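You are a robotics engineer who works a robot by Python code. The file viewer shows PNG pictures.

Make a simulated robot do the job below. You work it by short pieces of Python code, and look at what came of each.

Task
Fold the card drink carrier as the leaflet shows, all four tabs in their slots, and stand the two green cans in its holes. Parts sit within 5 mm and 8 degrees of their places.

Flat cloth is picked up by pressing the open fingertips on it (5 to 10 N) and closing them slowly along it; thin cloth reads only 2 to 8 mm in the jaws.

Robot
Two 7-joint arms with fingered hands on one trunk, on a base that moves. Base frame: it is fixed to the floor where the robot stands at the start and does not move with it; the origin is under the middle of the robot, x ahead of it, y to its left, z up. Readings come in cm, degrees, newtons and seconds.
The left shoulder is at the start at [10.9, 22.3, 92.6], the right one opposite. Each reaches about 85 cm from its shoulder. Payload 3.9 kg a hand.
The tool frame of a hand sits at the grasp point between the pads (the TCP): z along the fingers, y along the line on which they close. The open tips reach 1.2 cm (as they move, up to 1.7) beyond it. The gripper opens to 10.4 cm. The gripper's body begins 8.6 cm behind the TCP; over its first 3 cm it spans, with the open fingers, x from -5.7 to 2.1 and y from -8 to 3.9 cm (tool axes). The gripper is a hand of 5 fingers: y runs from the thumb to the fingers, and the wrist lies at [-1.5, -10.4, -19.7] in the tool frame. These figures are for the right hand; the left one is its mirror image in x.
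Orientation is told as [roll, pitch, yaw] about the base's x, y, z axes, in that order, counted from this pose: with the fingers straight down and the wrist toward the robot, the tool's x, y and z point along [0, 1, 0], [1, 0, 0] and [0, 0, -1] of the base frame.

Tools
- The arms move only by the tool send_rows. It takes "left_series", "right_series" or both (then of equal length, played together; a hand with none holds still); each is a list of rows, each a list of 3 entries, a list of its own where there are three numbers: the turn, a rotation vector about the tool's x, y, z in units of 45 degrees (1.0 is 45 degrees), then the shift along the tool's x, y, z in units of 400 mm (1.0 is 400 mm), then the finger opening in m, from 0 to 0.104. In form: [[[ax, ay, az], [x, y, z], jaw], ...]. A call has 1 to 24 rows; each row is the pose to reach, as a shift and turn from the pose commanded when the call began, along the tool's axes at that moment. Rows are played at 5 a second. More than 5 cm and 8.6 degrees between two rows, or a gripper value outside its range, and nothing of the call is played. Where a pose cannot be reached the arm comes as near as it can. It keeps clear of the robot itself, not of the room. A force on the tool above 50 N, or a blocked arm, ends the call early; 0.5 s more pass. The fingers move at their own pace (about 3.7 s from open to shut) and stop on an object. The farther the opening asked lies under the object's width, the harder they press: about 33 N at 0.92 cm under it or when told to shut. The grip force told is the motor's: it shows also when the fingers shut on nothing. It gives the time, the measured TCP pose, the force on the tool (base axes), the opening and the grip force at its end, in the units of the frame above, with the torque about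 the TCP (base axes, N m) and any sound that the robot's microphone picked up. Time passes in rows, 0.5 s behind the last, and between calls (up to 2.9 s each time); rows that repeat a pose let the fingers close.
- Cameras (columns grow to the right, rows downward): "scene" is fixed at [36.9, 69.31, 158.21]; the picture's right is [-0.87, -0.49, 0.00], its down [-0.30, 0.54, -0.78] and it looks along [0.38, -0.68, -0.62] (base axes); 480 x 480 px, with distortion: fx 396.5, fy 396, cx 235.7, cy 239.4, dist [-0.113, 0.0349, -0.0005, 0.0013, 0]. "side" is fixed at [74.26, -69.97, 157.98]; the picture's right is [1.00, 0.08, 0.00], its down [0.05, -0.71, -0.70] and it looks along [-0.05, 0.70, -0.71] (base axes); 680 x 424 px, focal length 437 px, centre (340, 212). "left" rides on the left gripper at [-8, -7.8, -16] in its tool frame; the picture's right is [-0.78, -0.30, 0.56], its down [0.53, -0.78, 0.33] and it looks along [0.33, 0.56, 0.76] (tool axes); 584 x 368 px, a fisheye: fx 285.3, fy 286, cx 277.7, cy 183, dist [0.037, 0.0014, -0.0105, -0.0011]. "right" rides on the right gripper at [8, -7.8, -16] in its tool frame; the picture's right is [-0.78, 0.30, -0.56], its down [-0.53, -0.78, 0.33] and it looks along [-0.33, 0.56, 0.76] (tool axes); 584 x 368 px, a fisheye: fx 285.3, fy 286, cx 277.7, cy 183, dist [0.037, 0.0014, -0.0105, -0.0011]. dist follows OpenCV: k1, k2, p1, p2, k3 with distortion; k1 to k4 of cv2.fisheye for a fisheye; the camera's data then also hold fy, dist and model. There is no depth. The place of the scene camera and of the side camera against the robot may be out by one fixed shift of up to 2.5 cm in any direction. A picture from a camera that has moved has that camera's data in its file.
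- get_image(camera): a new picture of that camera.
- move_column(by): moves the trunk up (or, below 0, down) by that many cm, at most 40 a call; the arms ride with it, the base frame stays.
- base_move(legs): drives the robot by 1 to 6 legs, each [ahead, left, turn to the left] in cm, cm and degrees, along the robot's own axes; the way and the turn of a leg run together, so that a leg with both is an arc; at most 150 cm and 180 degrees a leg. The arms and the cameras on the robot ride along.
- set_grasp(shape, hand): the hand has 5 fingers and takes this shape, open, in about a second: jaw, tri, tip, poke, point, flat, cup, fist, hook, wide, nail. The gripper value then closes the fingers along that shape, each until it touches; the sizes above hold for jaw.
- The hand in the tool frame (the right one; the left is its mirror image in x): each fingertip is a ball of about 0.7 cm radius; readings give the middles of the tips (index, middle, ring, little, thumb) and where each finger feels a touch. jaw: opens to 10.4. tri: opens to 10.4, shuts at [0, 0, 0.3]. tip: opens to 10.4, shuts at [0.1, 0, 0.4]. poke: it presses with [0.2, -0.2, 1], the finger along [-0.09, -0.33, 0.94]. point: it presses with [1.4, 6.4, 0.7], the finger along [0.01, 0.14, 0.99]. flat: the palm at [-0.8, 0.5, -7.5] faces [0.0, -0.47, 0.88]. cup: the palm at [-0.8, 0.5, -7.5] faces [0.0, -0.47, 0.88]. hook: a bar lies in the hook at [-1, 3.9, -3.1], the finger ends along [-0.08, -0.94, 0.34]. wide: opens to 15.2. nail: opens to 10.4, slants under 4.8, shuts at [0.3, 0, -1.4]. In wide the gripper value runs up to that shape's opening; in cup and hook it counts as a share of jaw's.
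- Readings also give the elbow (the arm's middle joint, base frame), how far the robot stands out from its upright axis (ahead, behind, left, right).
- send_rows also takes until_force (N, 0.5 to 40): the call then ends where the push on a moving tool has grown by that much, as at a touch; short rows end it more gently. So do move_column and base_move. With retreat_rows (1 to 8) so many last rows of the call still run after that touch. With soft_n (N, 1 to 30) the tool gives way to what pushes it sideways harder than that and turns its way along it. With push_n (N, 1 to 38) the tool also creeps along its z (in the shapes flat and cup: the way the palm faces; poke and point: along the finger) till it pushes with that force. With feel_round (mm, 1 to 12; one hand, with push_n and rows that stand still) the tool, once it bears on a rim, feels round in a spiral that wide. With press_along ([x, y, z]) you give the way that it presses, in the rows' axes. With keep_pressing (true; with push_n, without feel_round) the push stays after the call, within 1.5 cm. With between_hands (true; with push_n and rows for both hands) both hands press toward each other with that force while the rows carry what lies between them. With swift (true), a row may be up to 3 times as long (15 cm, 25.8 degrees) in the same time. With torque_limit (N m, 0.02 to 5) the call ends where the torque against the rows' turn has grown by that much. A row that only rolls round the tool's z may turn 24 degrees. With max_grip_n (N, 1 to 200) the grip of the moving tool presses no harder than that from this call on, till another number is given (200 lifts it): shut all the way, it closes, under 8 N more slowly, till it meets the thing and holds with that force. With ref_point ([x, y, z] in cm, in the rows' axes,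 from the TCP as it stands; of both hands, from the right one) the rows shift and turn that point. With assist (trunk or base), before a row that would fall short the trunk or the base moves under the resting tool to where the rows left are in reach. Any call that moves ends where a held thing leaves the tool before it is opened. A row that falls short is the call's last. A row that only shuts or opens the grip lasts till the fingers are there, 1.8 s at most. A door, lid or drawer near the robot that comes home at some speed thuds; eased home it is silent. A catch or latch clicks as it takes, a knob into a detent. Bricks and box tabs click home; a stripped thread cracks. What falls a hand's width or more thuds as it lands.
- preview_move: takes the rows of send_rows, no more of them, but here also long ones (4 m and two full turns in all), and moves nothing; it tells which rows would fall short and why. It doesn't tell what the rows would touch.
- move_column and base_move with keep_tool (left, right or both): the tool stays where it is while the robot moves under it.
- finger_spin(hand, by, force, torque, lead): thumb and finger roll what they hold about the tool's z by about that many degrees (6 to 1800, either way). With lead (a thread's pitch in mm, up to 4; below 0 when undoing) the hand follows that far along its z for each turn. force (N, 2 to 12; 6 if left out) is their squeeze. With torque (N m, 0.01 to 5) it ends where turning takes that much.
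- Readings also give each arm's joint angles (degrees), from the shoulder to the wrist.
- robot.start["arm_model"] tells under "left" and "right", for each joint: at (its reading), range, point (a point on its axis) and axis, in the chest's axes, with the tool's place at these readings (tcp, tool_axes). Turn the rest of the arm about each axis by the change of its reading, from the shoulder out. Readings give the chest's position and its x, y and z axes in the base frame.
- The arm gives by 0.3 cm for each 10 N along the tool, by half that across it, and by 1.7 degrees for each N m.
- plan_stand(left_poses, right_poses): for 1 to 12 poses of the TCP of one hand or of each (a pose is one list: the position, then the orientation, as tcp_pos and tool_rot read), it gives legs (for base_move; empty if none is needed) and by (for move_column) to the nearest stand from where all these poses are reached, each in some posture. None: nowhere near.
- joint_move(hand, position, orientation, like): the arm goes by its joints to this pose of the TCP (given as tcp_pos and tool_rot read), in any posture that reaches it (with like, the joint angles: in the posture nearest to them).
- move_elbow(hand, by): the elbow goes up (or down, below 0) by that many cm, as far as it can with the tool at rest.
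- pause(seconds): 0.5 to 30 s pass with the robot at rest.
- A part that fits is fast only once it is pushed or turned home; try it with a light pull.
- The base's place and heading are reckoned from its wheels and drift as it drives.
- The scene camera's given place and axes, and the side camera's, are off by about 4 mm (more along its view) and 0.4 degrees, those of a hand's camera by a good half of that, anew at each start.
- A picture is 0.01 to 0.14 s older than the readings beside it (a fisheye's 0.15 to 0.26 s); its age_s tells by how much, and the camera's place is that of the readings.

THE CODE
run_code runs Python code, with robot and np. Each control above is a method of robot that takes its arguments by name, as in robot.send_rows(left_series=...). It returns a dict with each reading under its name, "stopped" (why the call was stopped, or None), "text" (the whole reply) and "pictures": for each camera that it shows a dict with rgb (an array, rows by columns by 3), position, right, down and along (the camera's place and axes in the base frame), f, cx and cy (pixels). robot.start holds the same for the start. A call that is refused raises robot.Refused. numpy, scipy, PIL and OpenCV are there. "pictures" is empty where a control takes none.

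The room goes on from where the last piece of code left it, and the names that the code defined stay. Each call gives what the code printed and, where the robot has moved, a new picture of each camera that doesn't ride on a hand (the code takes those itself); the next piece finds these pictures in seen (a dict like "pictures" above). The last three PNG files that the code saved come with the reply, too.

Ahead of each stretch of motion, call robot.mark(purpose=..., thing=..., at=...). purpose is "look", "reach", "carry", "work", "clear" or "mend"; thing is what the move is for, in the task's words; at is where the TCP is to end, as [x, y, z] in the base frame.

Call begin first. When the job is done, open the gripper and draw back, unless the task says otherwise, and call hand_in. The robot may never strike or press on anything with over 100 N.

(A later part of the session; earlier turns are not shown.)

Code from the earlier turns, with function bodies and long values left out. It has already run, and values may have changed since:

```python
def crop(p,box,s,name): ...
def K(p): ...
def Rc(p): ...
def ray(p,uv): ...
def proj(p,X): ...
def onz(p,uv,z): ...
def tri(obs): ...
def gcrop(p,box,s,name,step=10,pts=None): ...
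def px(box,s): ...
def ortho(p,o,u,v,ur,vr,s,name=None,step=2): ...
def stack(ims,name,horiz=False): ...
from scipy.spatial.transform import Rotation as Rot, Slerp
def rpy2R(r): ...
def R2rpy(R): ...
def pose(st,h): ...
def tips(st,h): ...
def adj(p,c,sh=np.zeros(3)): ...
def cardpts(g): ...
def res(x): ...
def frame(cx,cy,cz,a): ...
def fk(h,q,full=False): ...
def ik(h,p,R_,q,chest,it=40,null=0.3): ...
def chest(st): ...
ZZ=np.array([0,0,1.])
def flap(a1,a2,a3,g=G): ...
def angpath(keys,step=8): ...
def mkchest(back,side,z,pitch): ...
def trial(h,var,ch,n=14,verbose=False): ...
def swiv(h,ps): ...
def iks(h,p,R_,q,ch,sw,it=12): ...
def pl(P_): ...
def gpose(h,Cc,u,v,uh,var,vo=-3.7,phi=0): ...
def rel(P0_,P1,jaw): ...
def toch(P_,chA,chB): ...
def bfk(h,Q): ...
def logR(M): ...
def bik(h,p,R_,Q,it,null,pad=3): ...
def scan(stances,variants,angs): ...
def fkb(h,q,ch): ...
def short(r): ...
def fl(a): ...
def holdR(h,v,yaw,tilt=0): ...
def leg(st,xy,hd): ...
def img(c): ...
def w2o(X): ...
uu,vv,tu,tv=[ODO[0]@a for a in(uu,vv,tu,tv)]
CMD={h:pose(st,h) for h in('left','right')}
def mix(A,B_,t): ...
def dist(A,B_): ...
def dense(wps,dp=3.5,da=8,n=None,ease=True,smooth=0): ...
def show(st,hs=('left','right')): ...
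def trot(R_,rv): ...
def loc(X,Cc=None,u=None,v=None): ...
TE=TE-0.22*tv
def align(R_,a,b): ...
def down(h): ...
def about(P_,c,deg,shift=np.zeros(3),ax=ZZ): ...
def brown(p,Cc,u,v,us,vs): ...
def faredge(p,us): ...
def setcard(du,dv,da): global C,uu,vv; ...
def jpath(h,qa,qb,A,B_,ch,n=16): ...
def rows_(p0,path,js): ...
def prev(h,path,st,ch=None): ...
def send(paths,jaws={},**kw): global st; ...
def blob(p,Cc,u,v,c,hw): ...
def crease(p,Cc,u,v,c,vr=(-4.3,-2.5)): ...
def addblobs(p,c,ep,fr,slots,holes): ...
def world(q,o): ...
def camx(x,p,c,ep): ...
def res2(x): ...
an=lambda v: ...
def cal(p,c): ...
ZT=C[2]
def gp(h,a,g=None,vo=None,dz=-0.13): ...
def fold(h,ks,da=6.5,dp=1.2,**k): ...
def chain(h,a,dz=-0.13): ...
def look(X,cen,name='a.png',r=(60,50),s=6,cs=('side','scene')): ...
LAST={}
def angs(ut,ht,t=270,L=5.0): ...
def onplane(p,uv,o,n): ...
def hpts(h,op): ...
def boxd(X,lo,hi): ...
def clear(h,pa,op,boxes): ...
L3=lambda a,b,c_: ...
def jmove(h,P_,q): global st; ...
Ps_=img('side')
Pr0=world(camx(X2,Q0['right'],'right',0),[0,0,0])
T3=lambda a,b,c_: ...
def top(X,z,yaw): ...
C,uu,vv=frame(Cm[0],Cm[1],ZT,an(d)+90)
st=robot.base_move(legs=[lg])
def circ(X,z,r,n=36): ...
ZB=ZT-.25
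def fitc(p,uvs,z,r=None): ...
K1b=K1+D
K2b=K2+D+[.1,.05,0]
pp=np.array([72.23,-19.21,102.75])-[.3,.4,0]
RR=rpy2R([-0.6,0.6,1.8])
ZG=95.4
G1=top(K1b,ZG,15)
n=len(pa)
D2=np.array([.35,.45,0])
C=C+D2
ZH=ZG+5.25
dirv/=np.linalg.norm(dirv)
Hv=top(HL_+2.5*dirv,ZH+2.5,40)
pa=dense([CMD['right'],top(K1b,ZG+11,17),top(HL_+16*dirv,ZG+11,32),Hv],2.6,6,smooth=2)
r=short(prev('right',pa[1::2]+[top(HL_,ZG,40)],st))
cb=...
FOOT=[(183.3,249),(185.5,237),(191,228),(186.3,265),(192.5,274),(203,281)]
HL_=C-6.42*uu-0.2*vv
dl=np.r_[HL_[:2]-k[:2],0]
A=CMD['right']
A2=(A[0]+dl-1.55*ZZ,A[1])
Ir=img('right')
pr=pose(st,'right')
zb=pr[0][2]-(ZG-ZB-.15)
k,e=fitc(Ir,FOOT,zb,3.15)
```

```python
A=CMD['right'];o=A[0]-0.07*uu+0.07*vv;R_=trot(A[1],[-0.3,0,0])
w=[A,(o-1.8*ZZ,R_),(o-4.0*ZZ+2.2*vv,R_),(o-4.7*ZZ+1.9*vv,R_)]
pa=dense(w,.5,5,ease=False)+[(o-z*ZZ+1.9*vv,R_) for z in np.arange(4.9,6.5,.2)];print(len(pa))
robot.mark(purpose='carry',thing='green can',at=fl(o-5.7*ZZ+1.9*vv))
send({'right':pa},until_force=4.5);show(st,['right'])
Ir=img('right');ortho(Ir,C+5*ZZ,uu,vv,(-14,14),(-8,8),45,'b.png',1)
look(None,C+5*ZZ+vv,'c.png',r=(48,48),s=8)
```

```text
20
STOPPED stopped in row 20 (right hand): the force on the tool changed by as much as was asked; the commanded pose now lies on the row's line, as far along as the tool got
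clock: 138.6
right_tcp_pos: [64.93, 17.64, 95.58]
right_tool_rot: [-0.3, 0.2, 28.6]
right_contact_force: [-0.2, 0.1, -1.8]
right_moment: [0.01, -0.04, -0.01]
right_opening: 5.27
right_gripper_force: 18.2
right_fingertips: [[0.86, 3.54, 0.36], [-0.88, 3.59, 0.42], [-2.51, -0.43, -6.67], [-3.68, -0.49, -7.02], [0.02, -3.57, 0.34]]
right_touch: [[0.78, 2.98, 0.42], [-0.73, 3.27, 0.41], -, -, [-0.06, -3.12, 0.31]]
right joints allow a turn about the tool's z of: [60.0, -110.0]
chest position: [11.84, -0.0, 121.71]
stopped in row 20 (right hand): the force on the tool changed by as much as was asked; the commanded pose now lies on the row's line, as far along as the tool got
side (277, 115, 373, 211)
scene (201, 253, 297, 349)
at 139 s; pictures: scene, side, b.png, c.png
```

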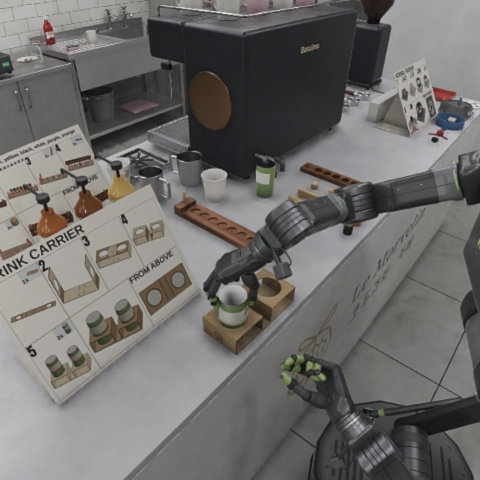

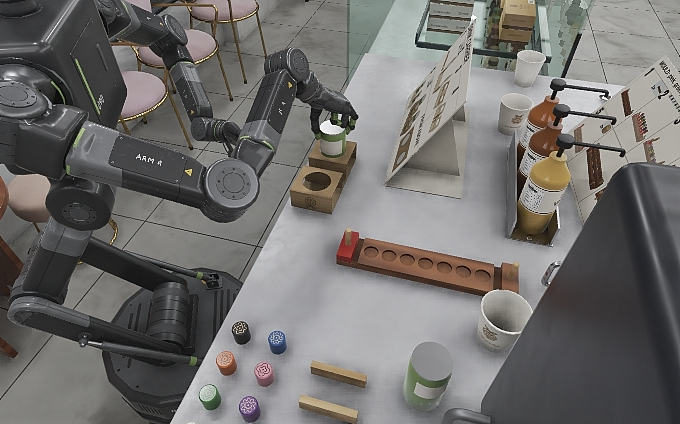

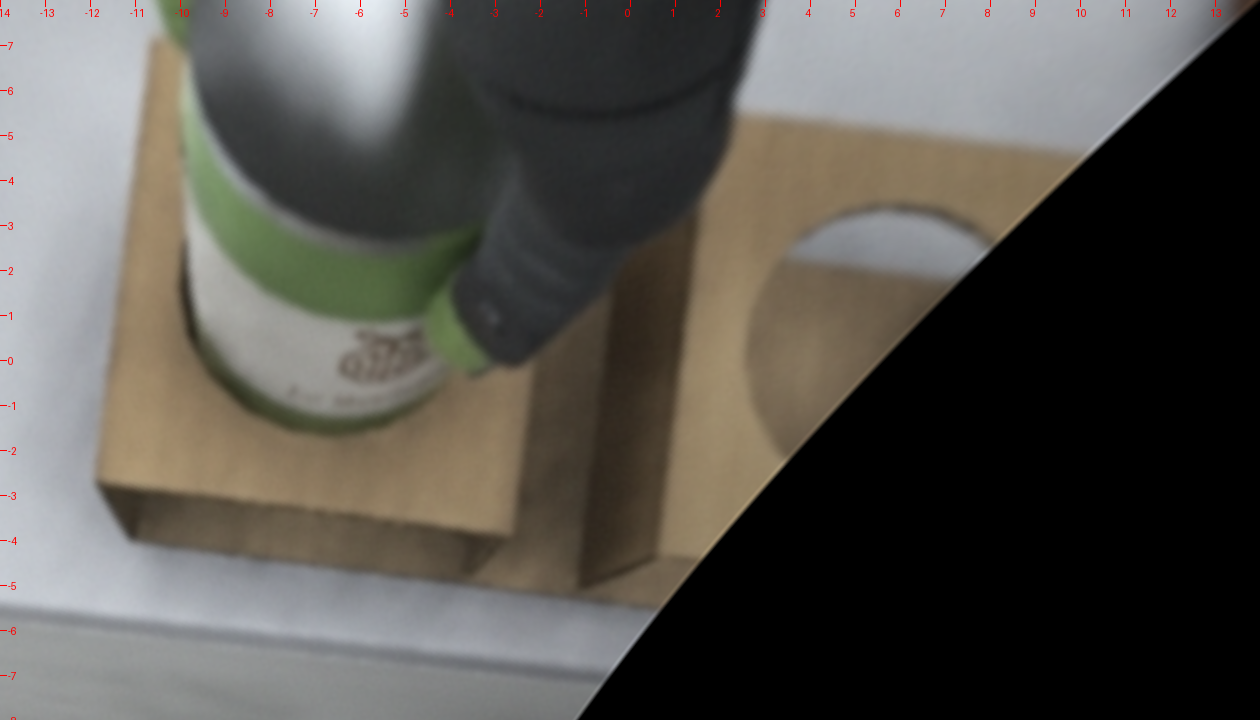

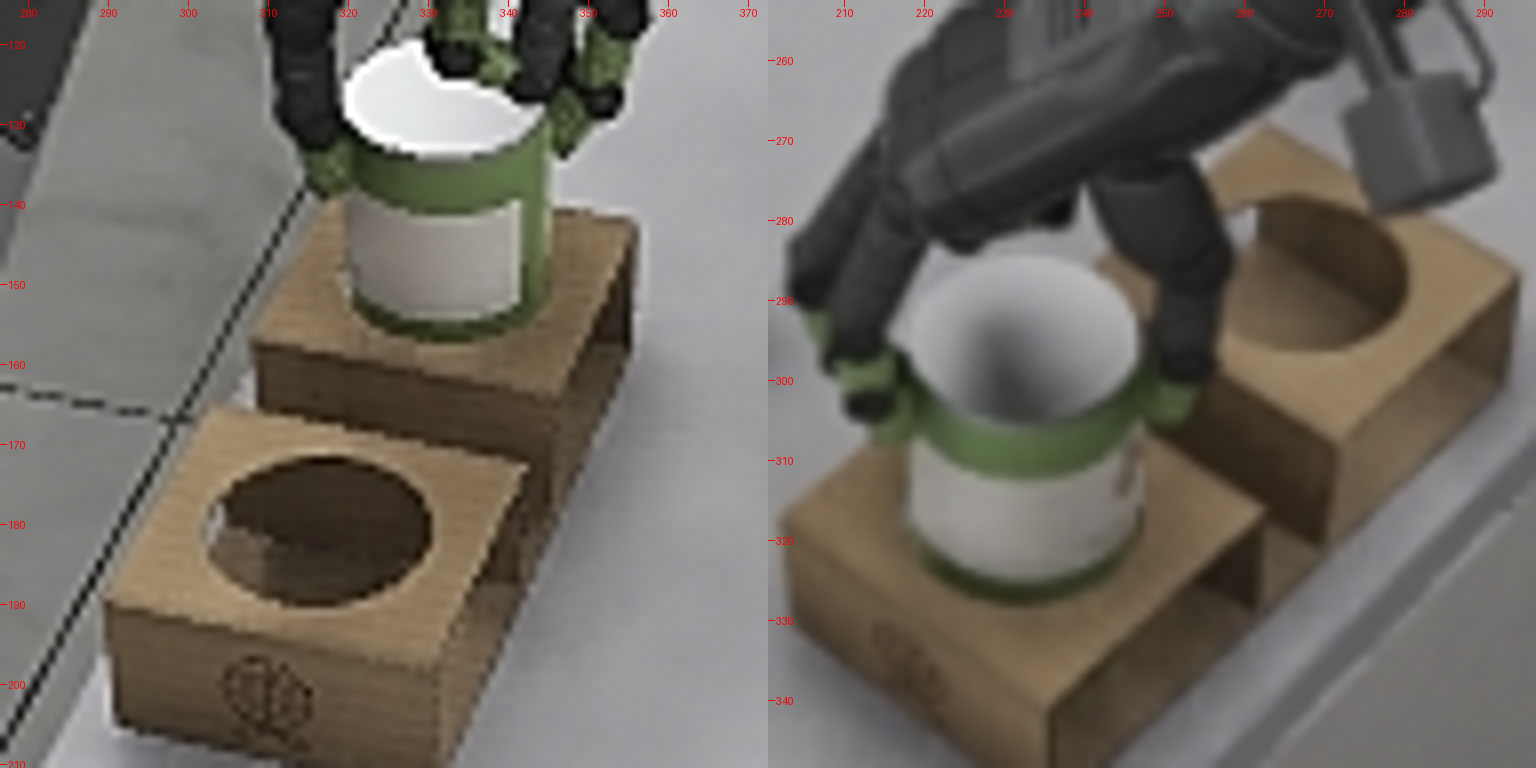

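```python
A=CMD['right'];Hv=top(K2b,99.8,5);U1=(A[0]+7*ZZ,A[1])
pa=dense([A,U1,top(K2b-8*tv-8*tu,102.5,12),Hv],3.2,6,smooth=2);print(len(pa))
r=short(prev('right',pa[1::2]+[top(K2b,ZG,5)],st));print(r)
print(np.array([a[0]-A[0] for a in pa[:6]]))
```

```text
23
every row is in reach
[[  0.     0.     1.69]
 [  0.1   -0.35   4.53]
 [  0.89  -3.09   5.69]
 [  1.74  -6.02   6.11]
 [  2.58  -8.95   6.53]
 [  3.43 -11.91   6.68]]
at 139 s; pictures: scene, side
```

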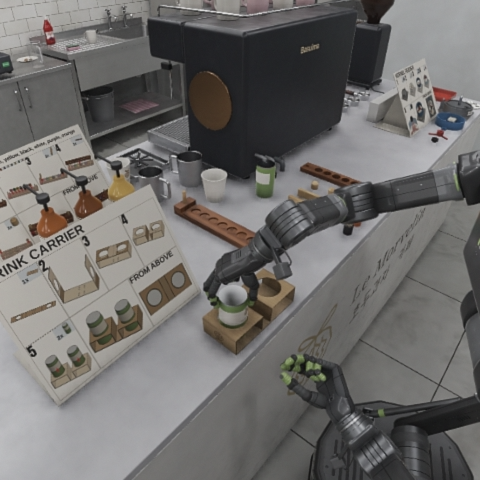

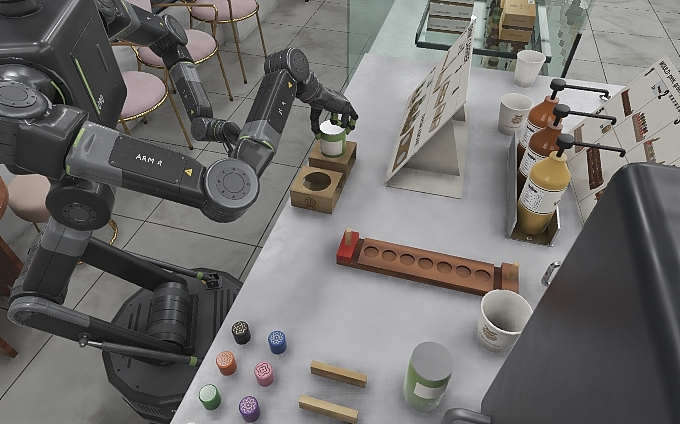

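```python
robot.mark(purpose='clear',thing='green can',at=fl(A[0]+4*ZZ))
A0=(A[0]-0.05*ZZ,A[1])
send({'right':[A0,(A[0]+.8*ZZ,A[1]),(A[0]+2.4*ZZ,A[1]),(A[0]+4.3*ZZ,A[1])]} if False else {'right':[A,A,(A[0]+.8*ZZ,A[1]),(A[0]+2.4*ZZ,A[1]),(A[0]+4.3*ZZ,A[1])]},{'right':8.2});print(st['right_opening'],st.get('heard'))
Ia=img('right');crop(Ia,(100,120,380,368),4,'c.png')
robot.mark(purpose='reach',thing='green can',at=fl(np.r_[K2b[:2],ZG]))
pa=dense([CMD['right'],top(A[0]+8*dirv,102.5,35),top(K2b-8*tv-8*tu,102.5,12),Hv],3.4,6,smooth=2)
send({'right':pa});show(st,['right']);print(Hv[0])
Ir=img('right');gcrop(Ir,(150,120,380,320),6,'a.png',pts=proj(Ir,np.r_[circ(K2b,96.85,3.05),circ(K2b,ZB+.15,3.07)]))
```

```text
8.42 None
clock: 145.4
right_tcp_pos: [85.04, -40.77, 99.5]
right_tool_rot: [0.4, 0.3, -6.6]
right_contact_force: [0.7, 0.1, -0.6]
right_moment: [0.01, -0.01, -0.05]
right_opening: 8.42
right_gripper_force: 0.1
right_fingertips: [[0.89, 4.8, 0.42], [-0.86, 4.77, 0.43], [-2.46, -0.7, -5.51], [-3.62, -0.92, -6.22], [-0.01, -5.0, 0.34]]
right joints allow a turn about the tool's z of: [80.0, -40.0]
chest position: [11.85, -0.16, 121.63]
[ 85.2  -40.37  99.8 ]
at 145 s; pictures: scene, side, c.png, a.png
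```

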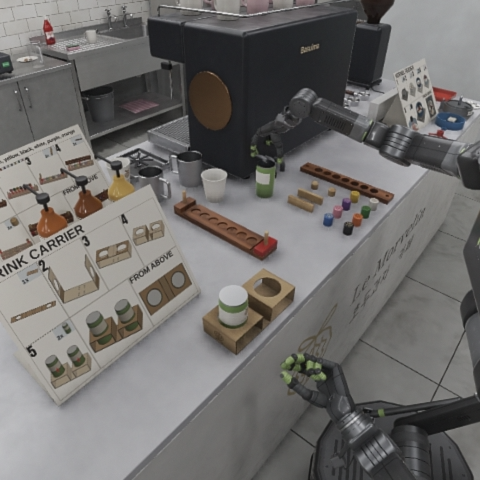

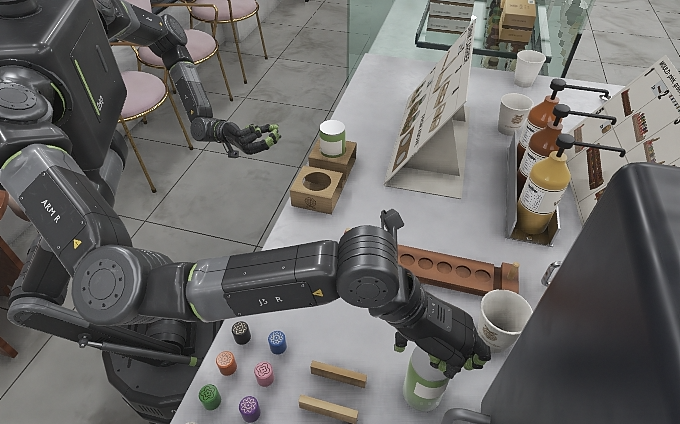

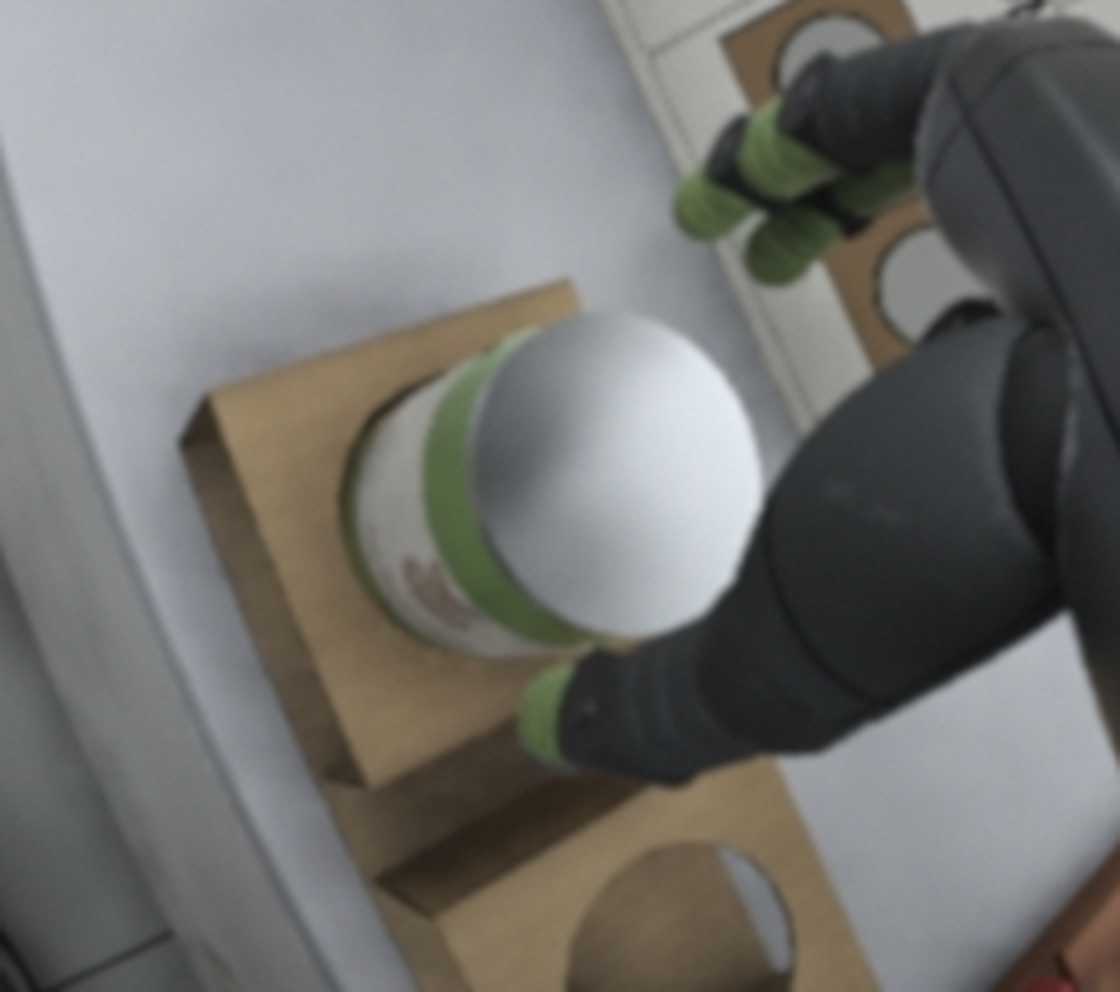

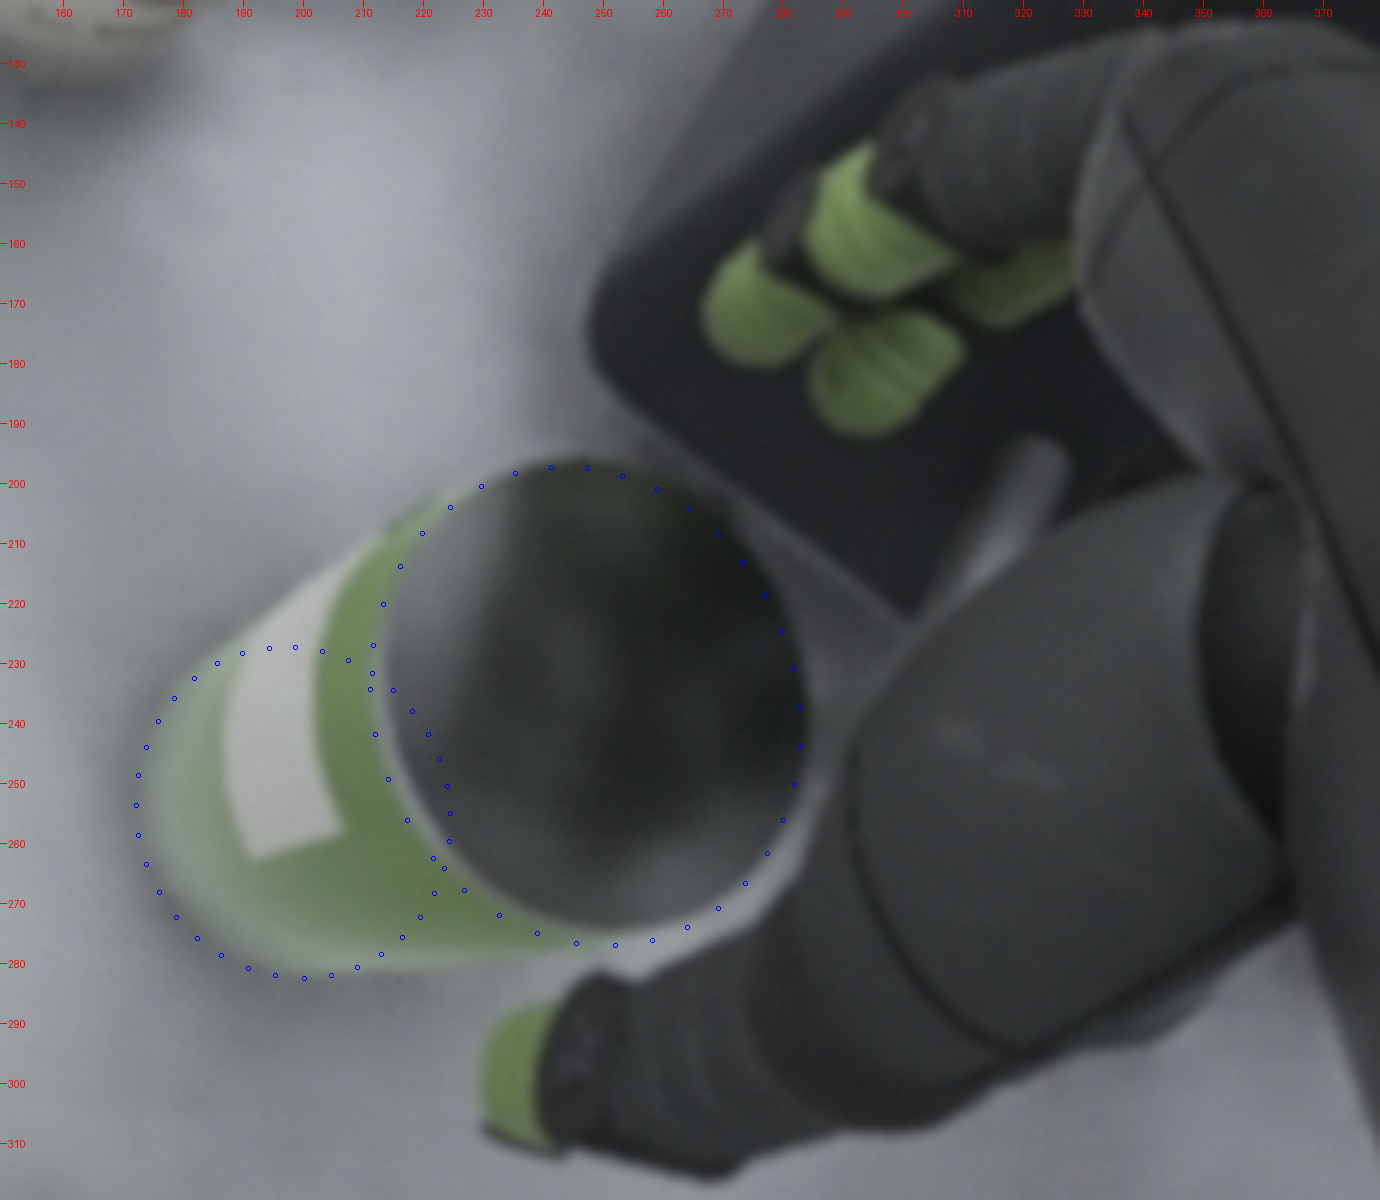

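```python
k,e=fitc(Ir,[(213.7,230),(219,208.5),(246,195.7),(270,206),(284,238),(277,261),(251,274.7),(225,263)],96.85);print(k,e,K2b)
K2c=np.r_[k[:2],96.85];pr=pose(st,'right');CMD['right']=(pr[0]+.1*ZZ,pr[1]);G2=top(K2c,ZG,5)
pa=dense([CMD['right'],top(K2c,98,5),G2],1.2,6);n=len(pa)
send({'right':pa+[G2]*2},{'right':list(np.linspace(8.2,7.4,n))+[4.8,4.8]},max_grip_n=22);show(st,['right'])
HR_=C+5.9*uu+0.15*vv;M=Rot.from_euler('z',-7.4,degrees=True).as_matrix();uu,vv=M@uu,M@vv;C=HR_-6.25*uu
dirv=(K2c-HR_)*[1,1,0];dirv/=np.linalg.norm(dirv)
Hv=top(HR_+2.5*dirv,ZH+2.5,35)
pa=dense([CMD['right'],top(K2c,ZG+12,6),top(HR_+13*dirv,ZG+12,28),Hv],2.8,6,smooth=2);print(len(pa))
print([(loc(a[0],TE,tu,tv)-[0,0,ZG-ZB]).round(1).tolist() for a in pa])
pin,e=tri([(Ps_,(348,229.5)),(Pr0,(211,50.5))]);print('pin',loc(pin,TE,tu,tv),e)
r=short(prev('right',pa[1::2]+[top(HR_,ZG,35)],st));print(r)
```

```text
[ 85.4  -40.42   3.05] [-0.07  0.04 -0.02  0.02  0.01 -0.03  0.    0.05] [ 85.2  -40.37  96.87]
clock: 149.2
right_tcp_pos: [85.61, -40.14, 95.41]
right_tool_rot: [-0.3, -0.5, -6.6]
right_contact_force: [-0.7, -1.8, 0.2]
right_mean force: [-0.63, 0.03, -0.03]
right_moment: [0.01, -0.02, -0.02]
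right_opening: 5.31
right_gripper_force: 18.0
right_fingertips: [[0.97, 3.34, 0.35], [-0.94, 3.56, 0.45], [-2.48, -0.36, -6.51], [-3.77, -0.65, -7.02], [0.0, -3.74, 0.27]]
right_touch: [[0.66, 2.87, 0.35], [-0.92, 3.1, 0.47], -, -, [-0.01, -3.22, 0.23]]
right joints allow a turn about the tool's z of: [70.0, -40.0]
chest position: [11.83, -0.18, 121.63]
23
[[46.1, 38.3, 1.2], [46.1, 38.3, 3.9], [46.1, 38.3, 6.6], [44.9, 37.4, 8.6], [43.1, 36.0, 9.9], [41.1, 34.4, 10.7], [39.0, 32.8, 11.2], [36.9, 31.2, 11.5], [34.8, 29.5, 11.7], [32.7, 27.9, 11.8], [30.6, 26.2, 11.8], [28.5, 24.6, 11.8], [26.4, 22.9, 11.7], [24.2, 21.3, 11.6], [22.1, 19.6, 11.5], [20.0, 18.0, 11.4], [17.9, 16.3, 11.1], [15.8, 14.7, 10.9], [13.7, 13.1, 10.4], [11.7, 11.5, 9.6], [9.8, 10.0, 8.6], [8.3, 8.8, 7.9], [7.6, 8.3, 7.5]]
pin [21.12 18.26  7.31] [0.16, 0.16]
every row is in reach
at 149 s; pictures: scene, side
```

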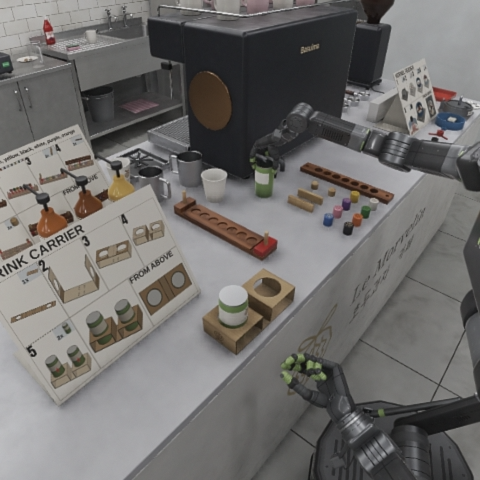

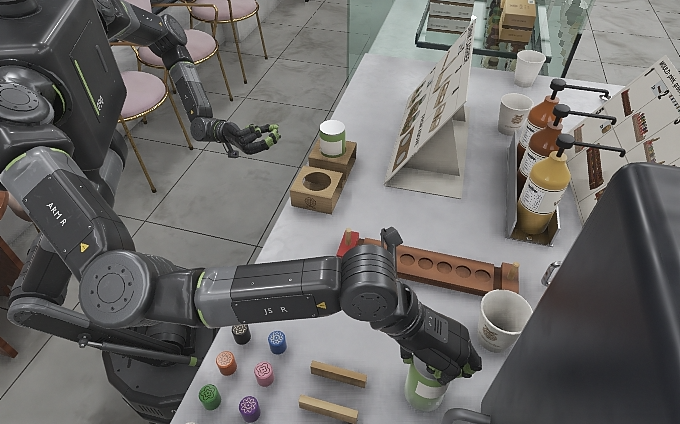

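```python
robot.mark(purpose='carry',thing='green can',at=fl(np.r_[HR_[:2],ZG+.25]))
send({'right':pa});show(st,['right']);print(Hv[0],st['right_joint angles'])
Ir=img('right');pr=pose(st,'right');cb=pr[0]+pr[1]@[0,0,ZG-ZB-.15]
gcrop(Ir,(100,140,330,340),6,'a.png',pts=np.r_[FOOT,proj(Ir,circ(HR_,ZT+5,3.37))]);ortho(Ir,C+5*ZZ,uu,vv,(-14,14),(-8,8),45,'b.png',1)
```

```text
clock: 154.9
right_tcp_pos: [63.62, 3.52, 102.89]
right_tool_rot: [-0.6, 0.0, 23.6]
right_contact_force: [-0.7, 0.1, -3.2]
right_moment: [0.02, -0.02, 0.01]
right_opening: 5.32
right_gripper_force: 16.8
right_fingertips: [[0.87, 3.31, 0.41], [-0.94, 3.56, 0.45], [-2.48, -0.36, -6.51], [-3.77, -0.65, -7.02], [-0.02, -3.61, 0.33]]
right_touch: [[0.68, 2.89, 0.37], [-0.95, 3.08, 0.4], -, -, [-0.04, -3.19, 0.31]]
right joints allow a turn about the tool's z of: [140.0, -210.0]
chest position: [11.76, -0.13, 121.64]
[ 63.6    3.21 103.15] [61.6, 28.4, -51.9, 112.4, 40.1, -98.2, 49.9]
at 155 s; pictures: scene, side, a.png, b.png
```

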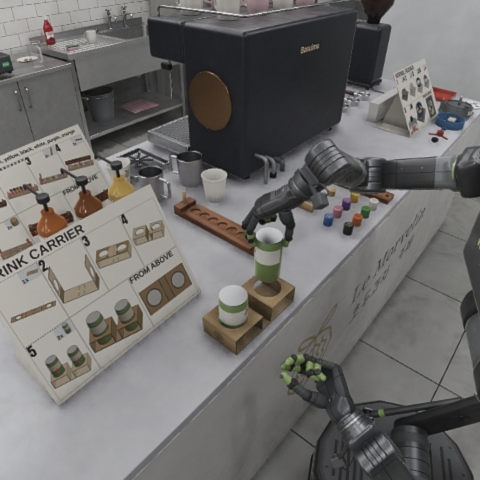

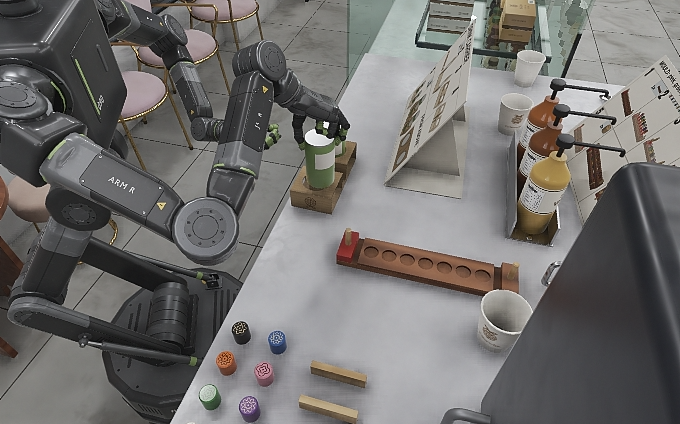

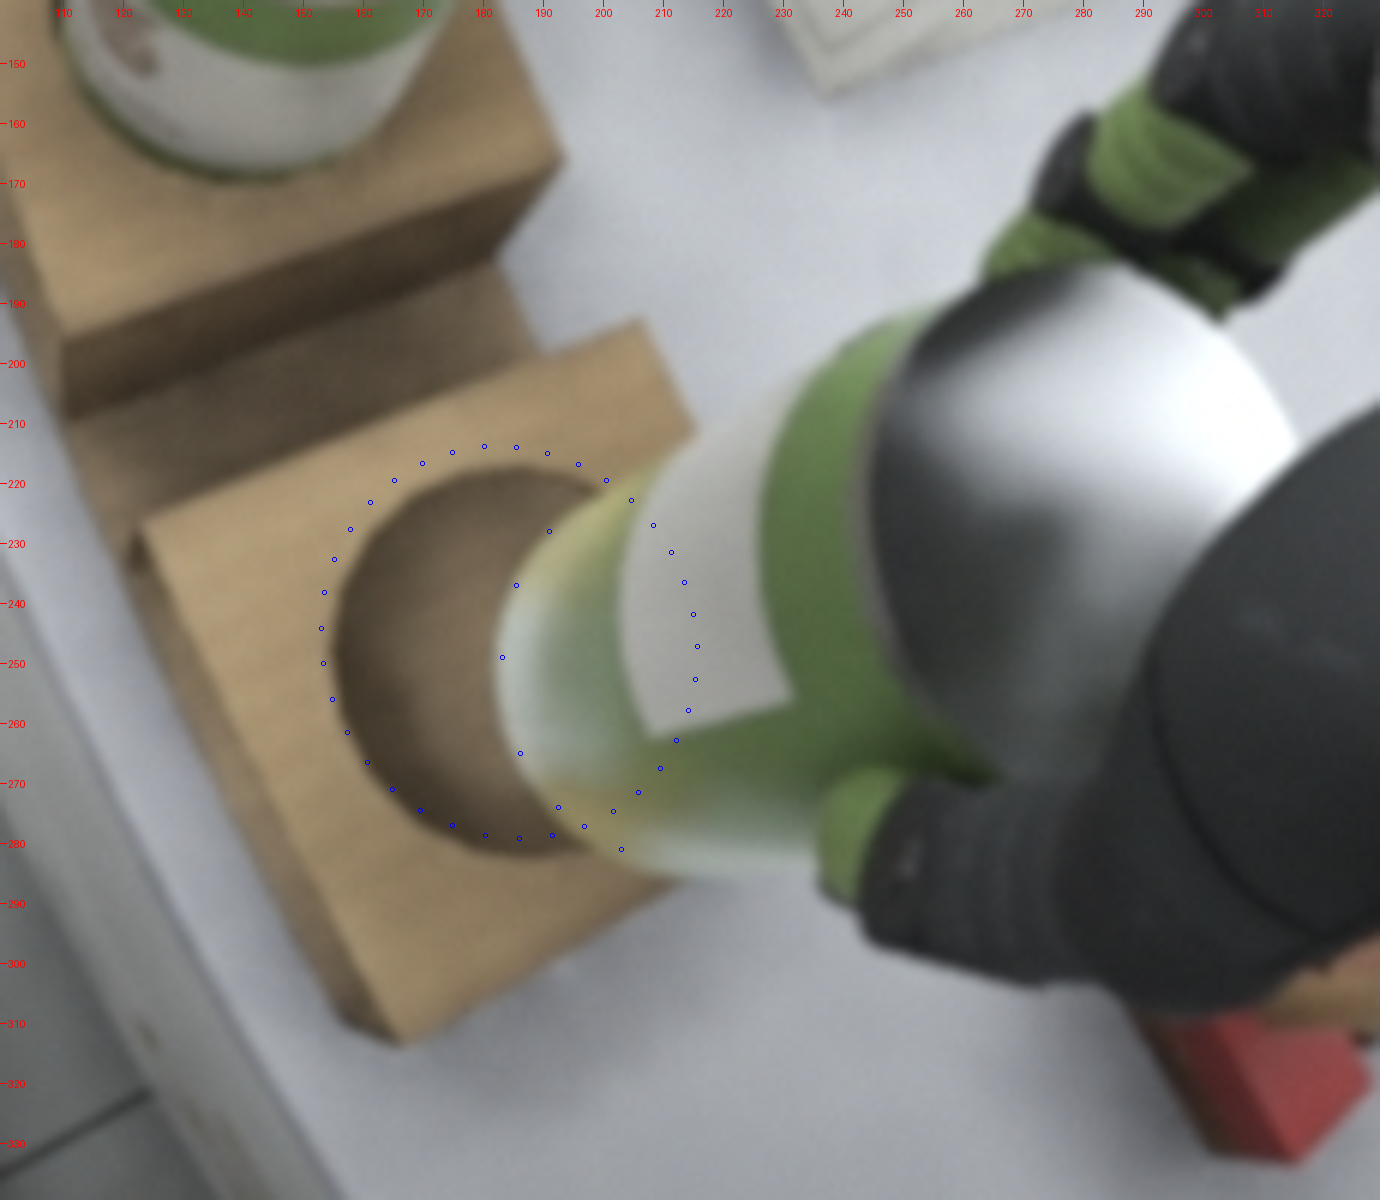

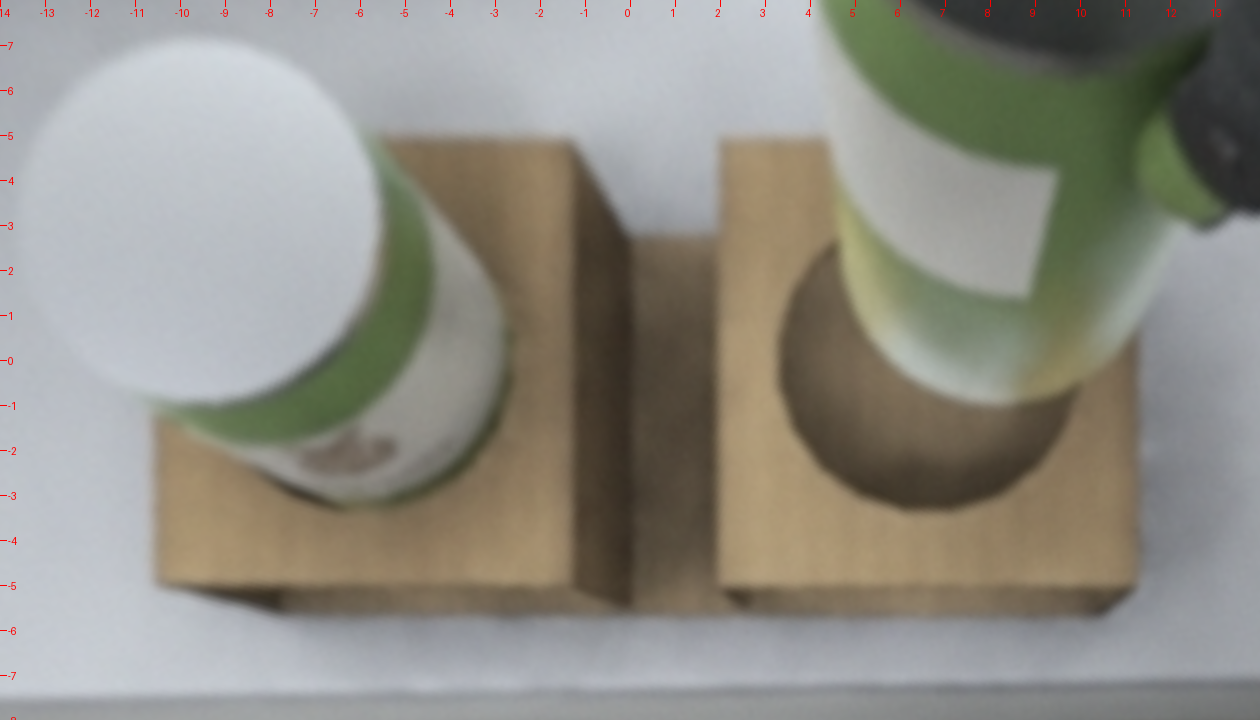

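```python
f=px((100,140),6)
FOOT2=[f(494,670),f(505,600),f(545,535),f(512,758),f(550,820),f(625,866)]
k,e=fitc(Ir,FOOT2,cb[2],3.15);kh,eh=fitc(Ir,[f(333,655),f(365,545),f(430,485),f(510,465),f(590,486),f(370,770),f(440,836),f(530,858)],ZT+5);print(k,e,kh,eh)
HR_=np.r_[kh[:2],ZT];C=HR_-6.27*uu;dl=np.r_[HR_[:2]-k[:2],0];print(dl)
dl*=0.94
A=CMD['right'];A2=(A[0]+dl-1.7*ZZ,A[1])
send({'right':dense([A,(A[0]+.85*dl-.7*ZZ,A[1]),A2],.9,5)});show(st,['right'])
Ir=img('right');pr=pose(st,'right');zb=pr[0][2]-(ZG-ZB-.15);k,e=fitc(Ir,FOOT2,zb,3.15);print(loc(np.r_[k[:2],zb]))
gcrop(Ir,(130,170,290,330),7,'a.png',pts=np.r_[FOOT2,proj(Ir,circ(HR_,ZT+5,3.37))]);ortho(Ir,C+5*ZZ,uu,vv,(-14,14),(-8,8),45,'b.png',1)
look(None,HR_+6*ZZ,'c.png',r=(30,28),s=11)
```

```text
[63.46  3.45  3.  ] [-0.03  0.    0.04 -0.02  0.04  0.01] [62.42  5.07  3.36] [-0.01 -0.01  0.01  0.02 -0.02 -0.01  0.02 -0.  ]
[-1.04  1.62  0.  ]
clock: 156.2
right_tcp_pos: [62.58, 4.96, 101.15]
right_tool_rot: [-0.6, 0.0, 23.6]
right_contact_force: [-0.5, 0.4, -3.8]
right_moment: [0.03, 0.02, -0.01]
right_opening: 5.32
right_gripper_force: 17.0
right_fingertips: [[0.87, 3.31, 0.41], [-0.94, 3.56, 0.45], [-2.48, -0.36, -6.51], [-3.77, -0.65, -7.02], [-0.02, -3.61, 0.33]]
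right_touch: [[0.73, 2.9, 0.49], [-0.87, 3.08, 0.47], -, -, [0.0, -3.29, 0.33]]
right joints allow a turn about the tool's z of: [120.0, -210.0]
chest position: [11.75, -0.13, 121.64]
[ 6.22 -0.01  5.65]
side (286, 148, 346, 204)
scene (236, 256, 296, 312)
at 156 s; pictures: scene, side, a.png, b.png, c.png
```

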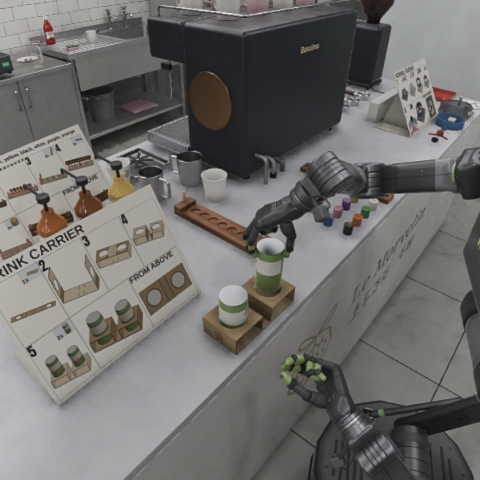

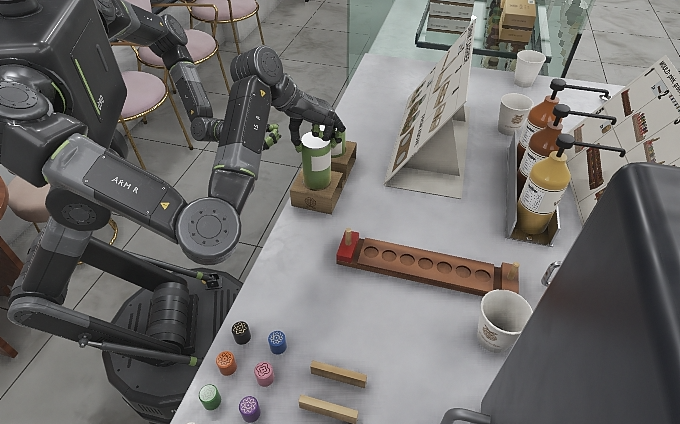

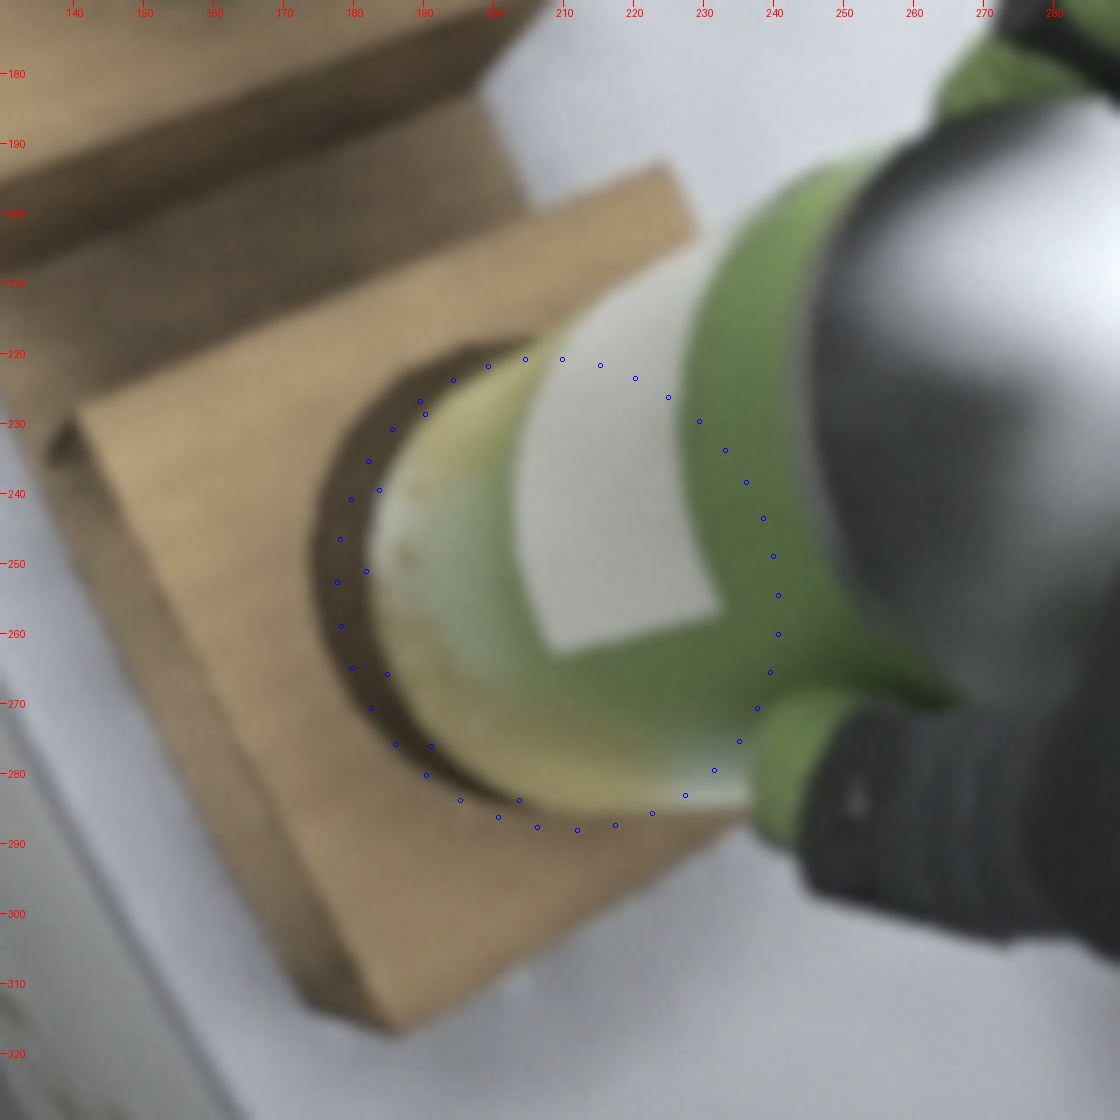

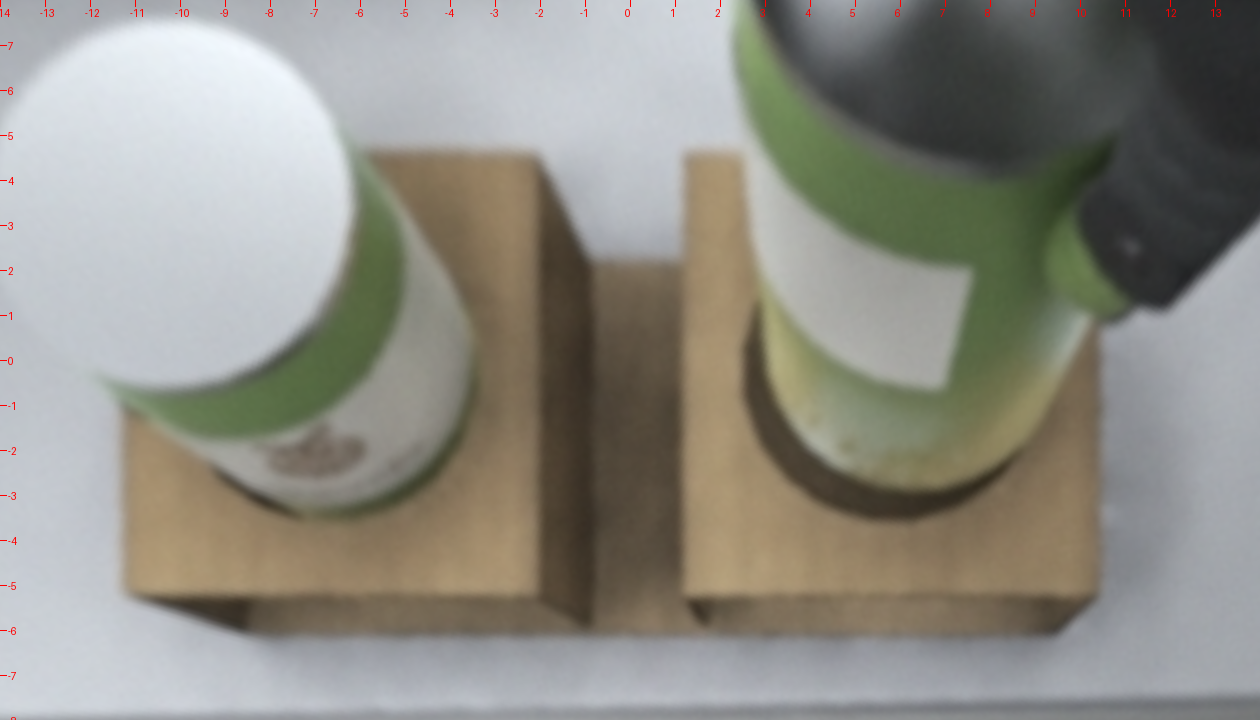

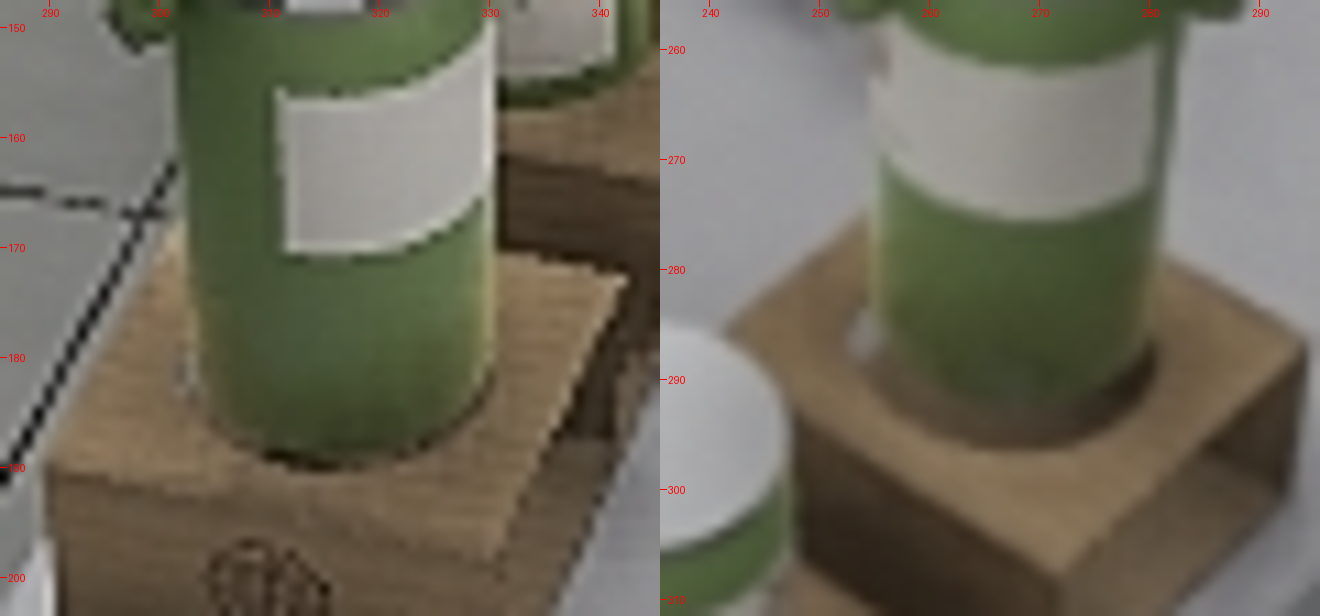

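```python
A=CMD['right'];A2=(A[0]-0.38*uu-0.17*vv-0.2*ZZ,A[1])
send({'right':dense([A,A2],.25,5,ease=False)});show(st,['right'])
Ir=img('right');pr=pose(st,'right');zb=pr[0][2]-(ZG-ZB-.15);k,e=fitc(Ir,FOOT2,zb,3.15);print(loc(np.r_[k[:2],zb]))
ortho(Ir,C+5*ZZ,uu,vv,(-14,14),(-8,8),45,'b.png',1)
look(None,HR_+6*ZZ,'c.png',r=(30,28),s=11)
```

```text
clock: 156.9
right_tcp_pos: [62.57, 5.42, 100.98]
right_tool_rot: [-0.6, 0.0, 23.6]
right_contact_force: [0.3, -0.4, -3.0]
right_moment: [0.02, -0.02, 0.0]
right_opening: 5.25
right_gripper_force: 17.6
right_fingertips: [[0.87, 3.31, 0.41], [-0.94, 3.56, 0.45], [-2.48, -0.36, -6.51], [-3.77, -0.65, -7.02], [0.07, -3.69, 0.26]]
right_touch: [[0.71, 2.94, 0.41], [-0.87, 3.04, 0.49], -, -, [-0.03, -3.19, 0.28]]
right joints allow a turn about the tool's z of: [120.0, -210.0]
chest position: [11.76, -0.11, 121.64]
[ 5.81 -0.15  5.48]
side (286, 148, 346, 204)
scene (236, 256, 296, 312)
at 157 s; pictures: scene, side, b.png, c.png
```

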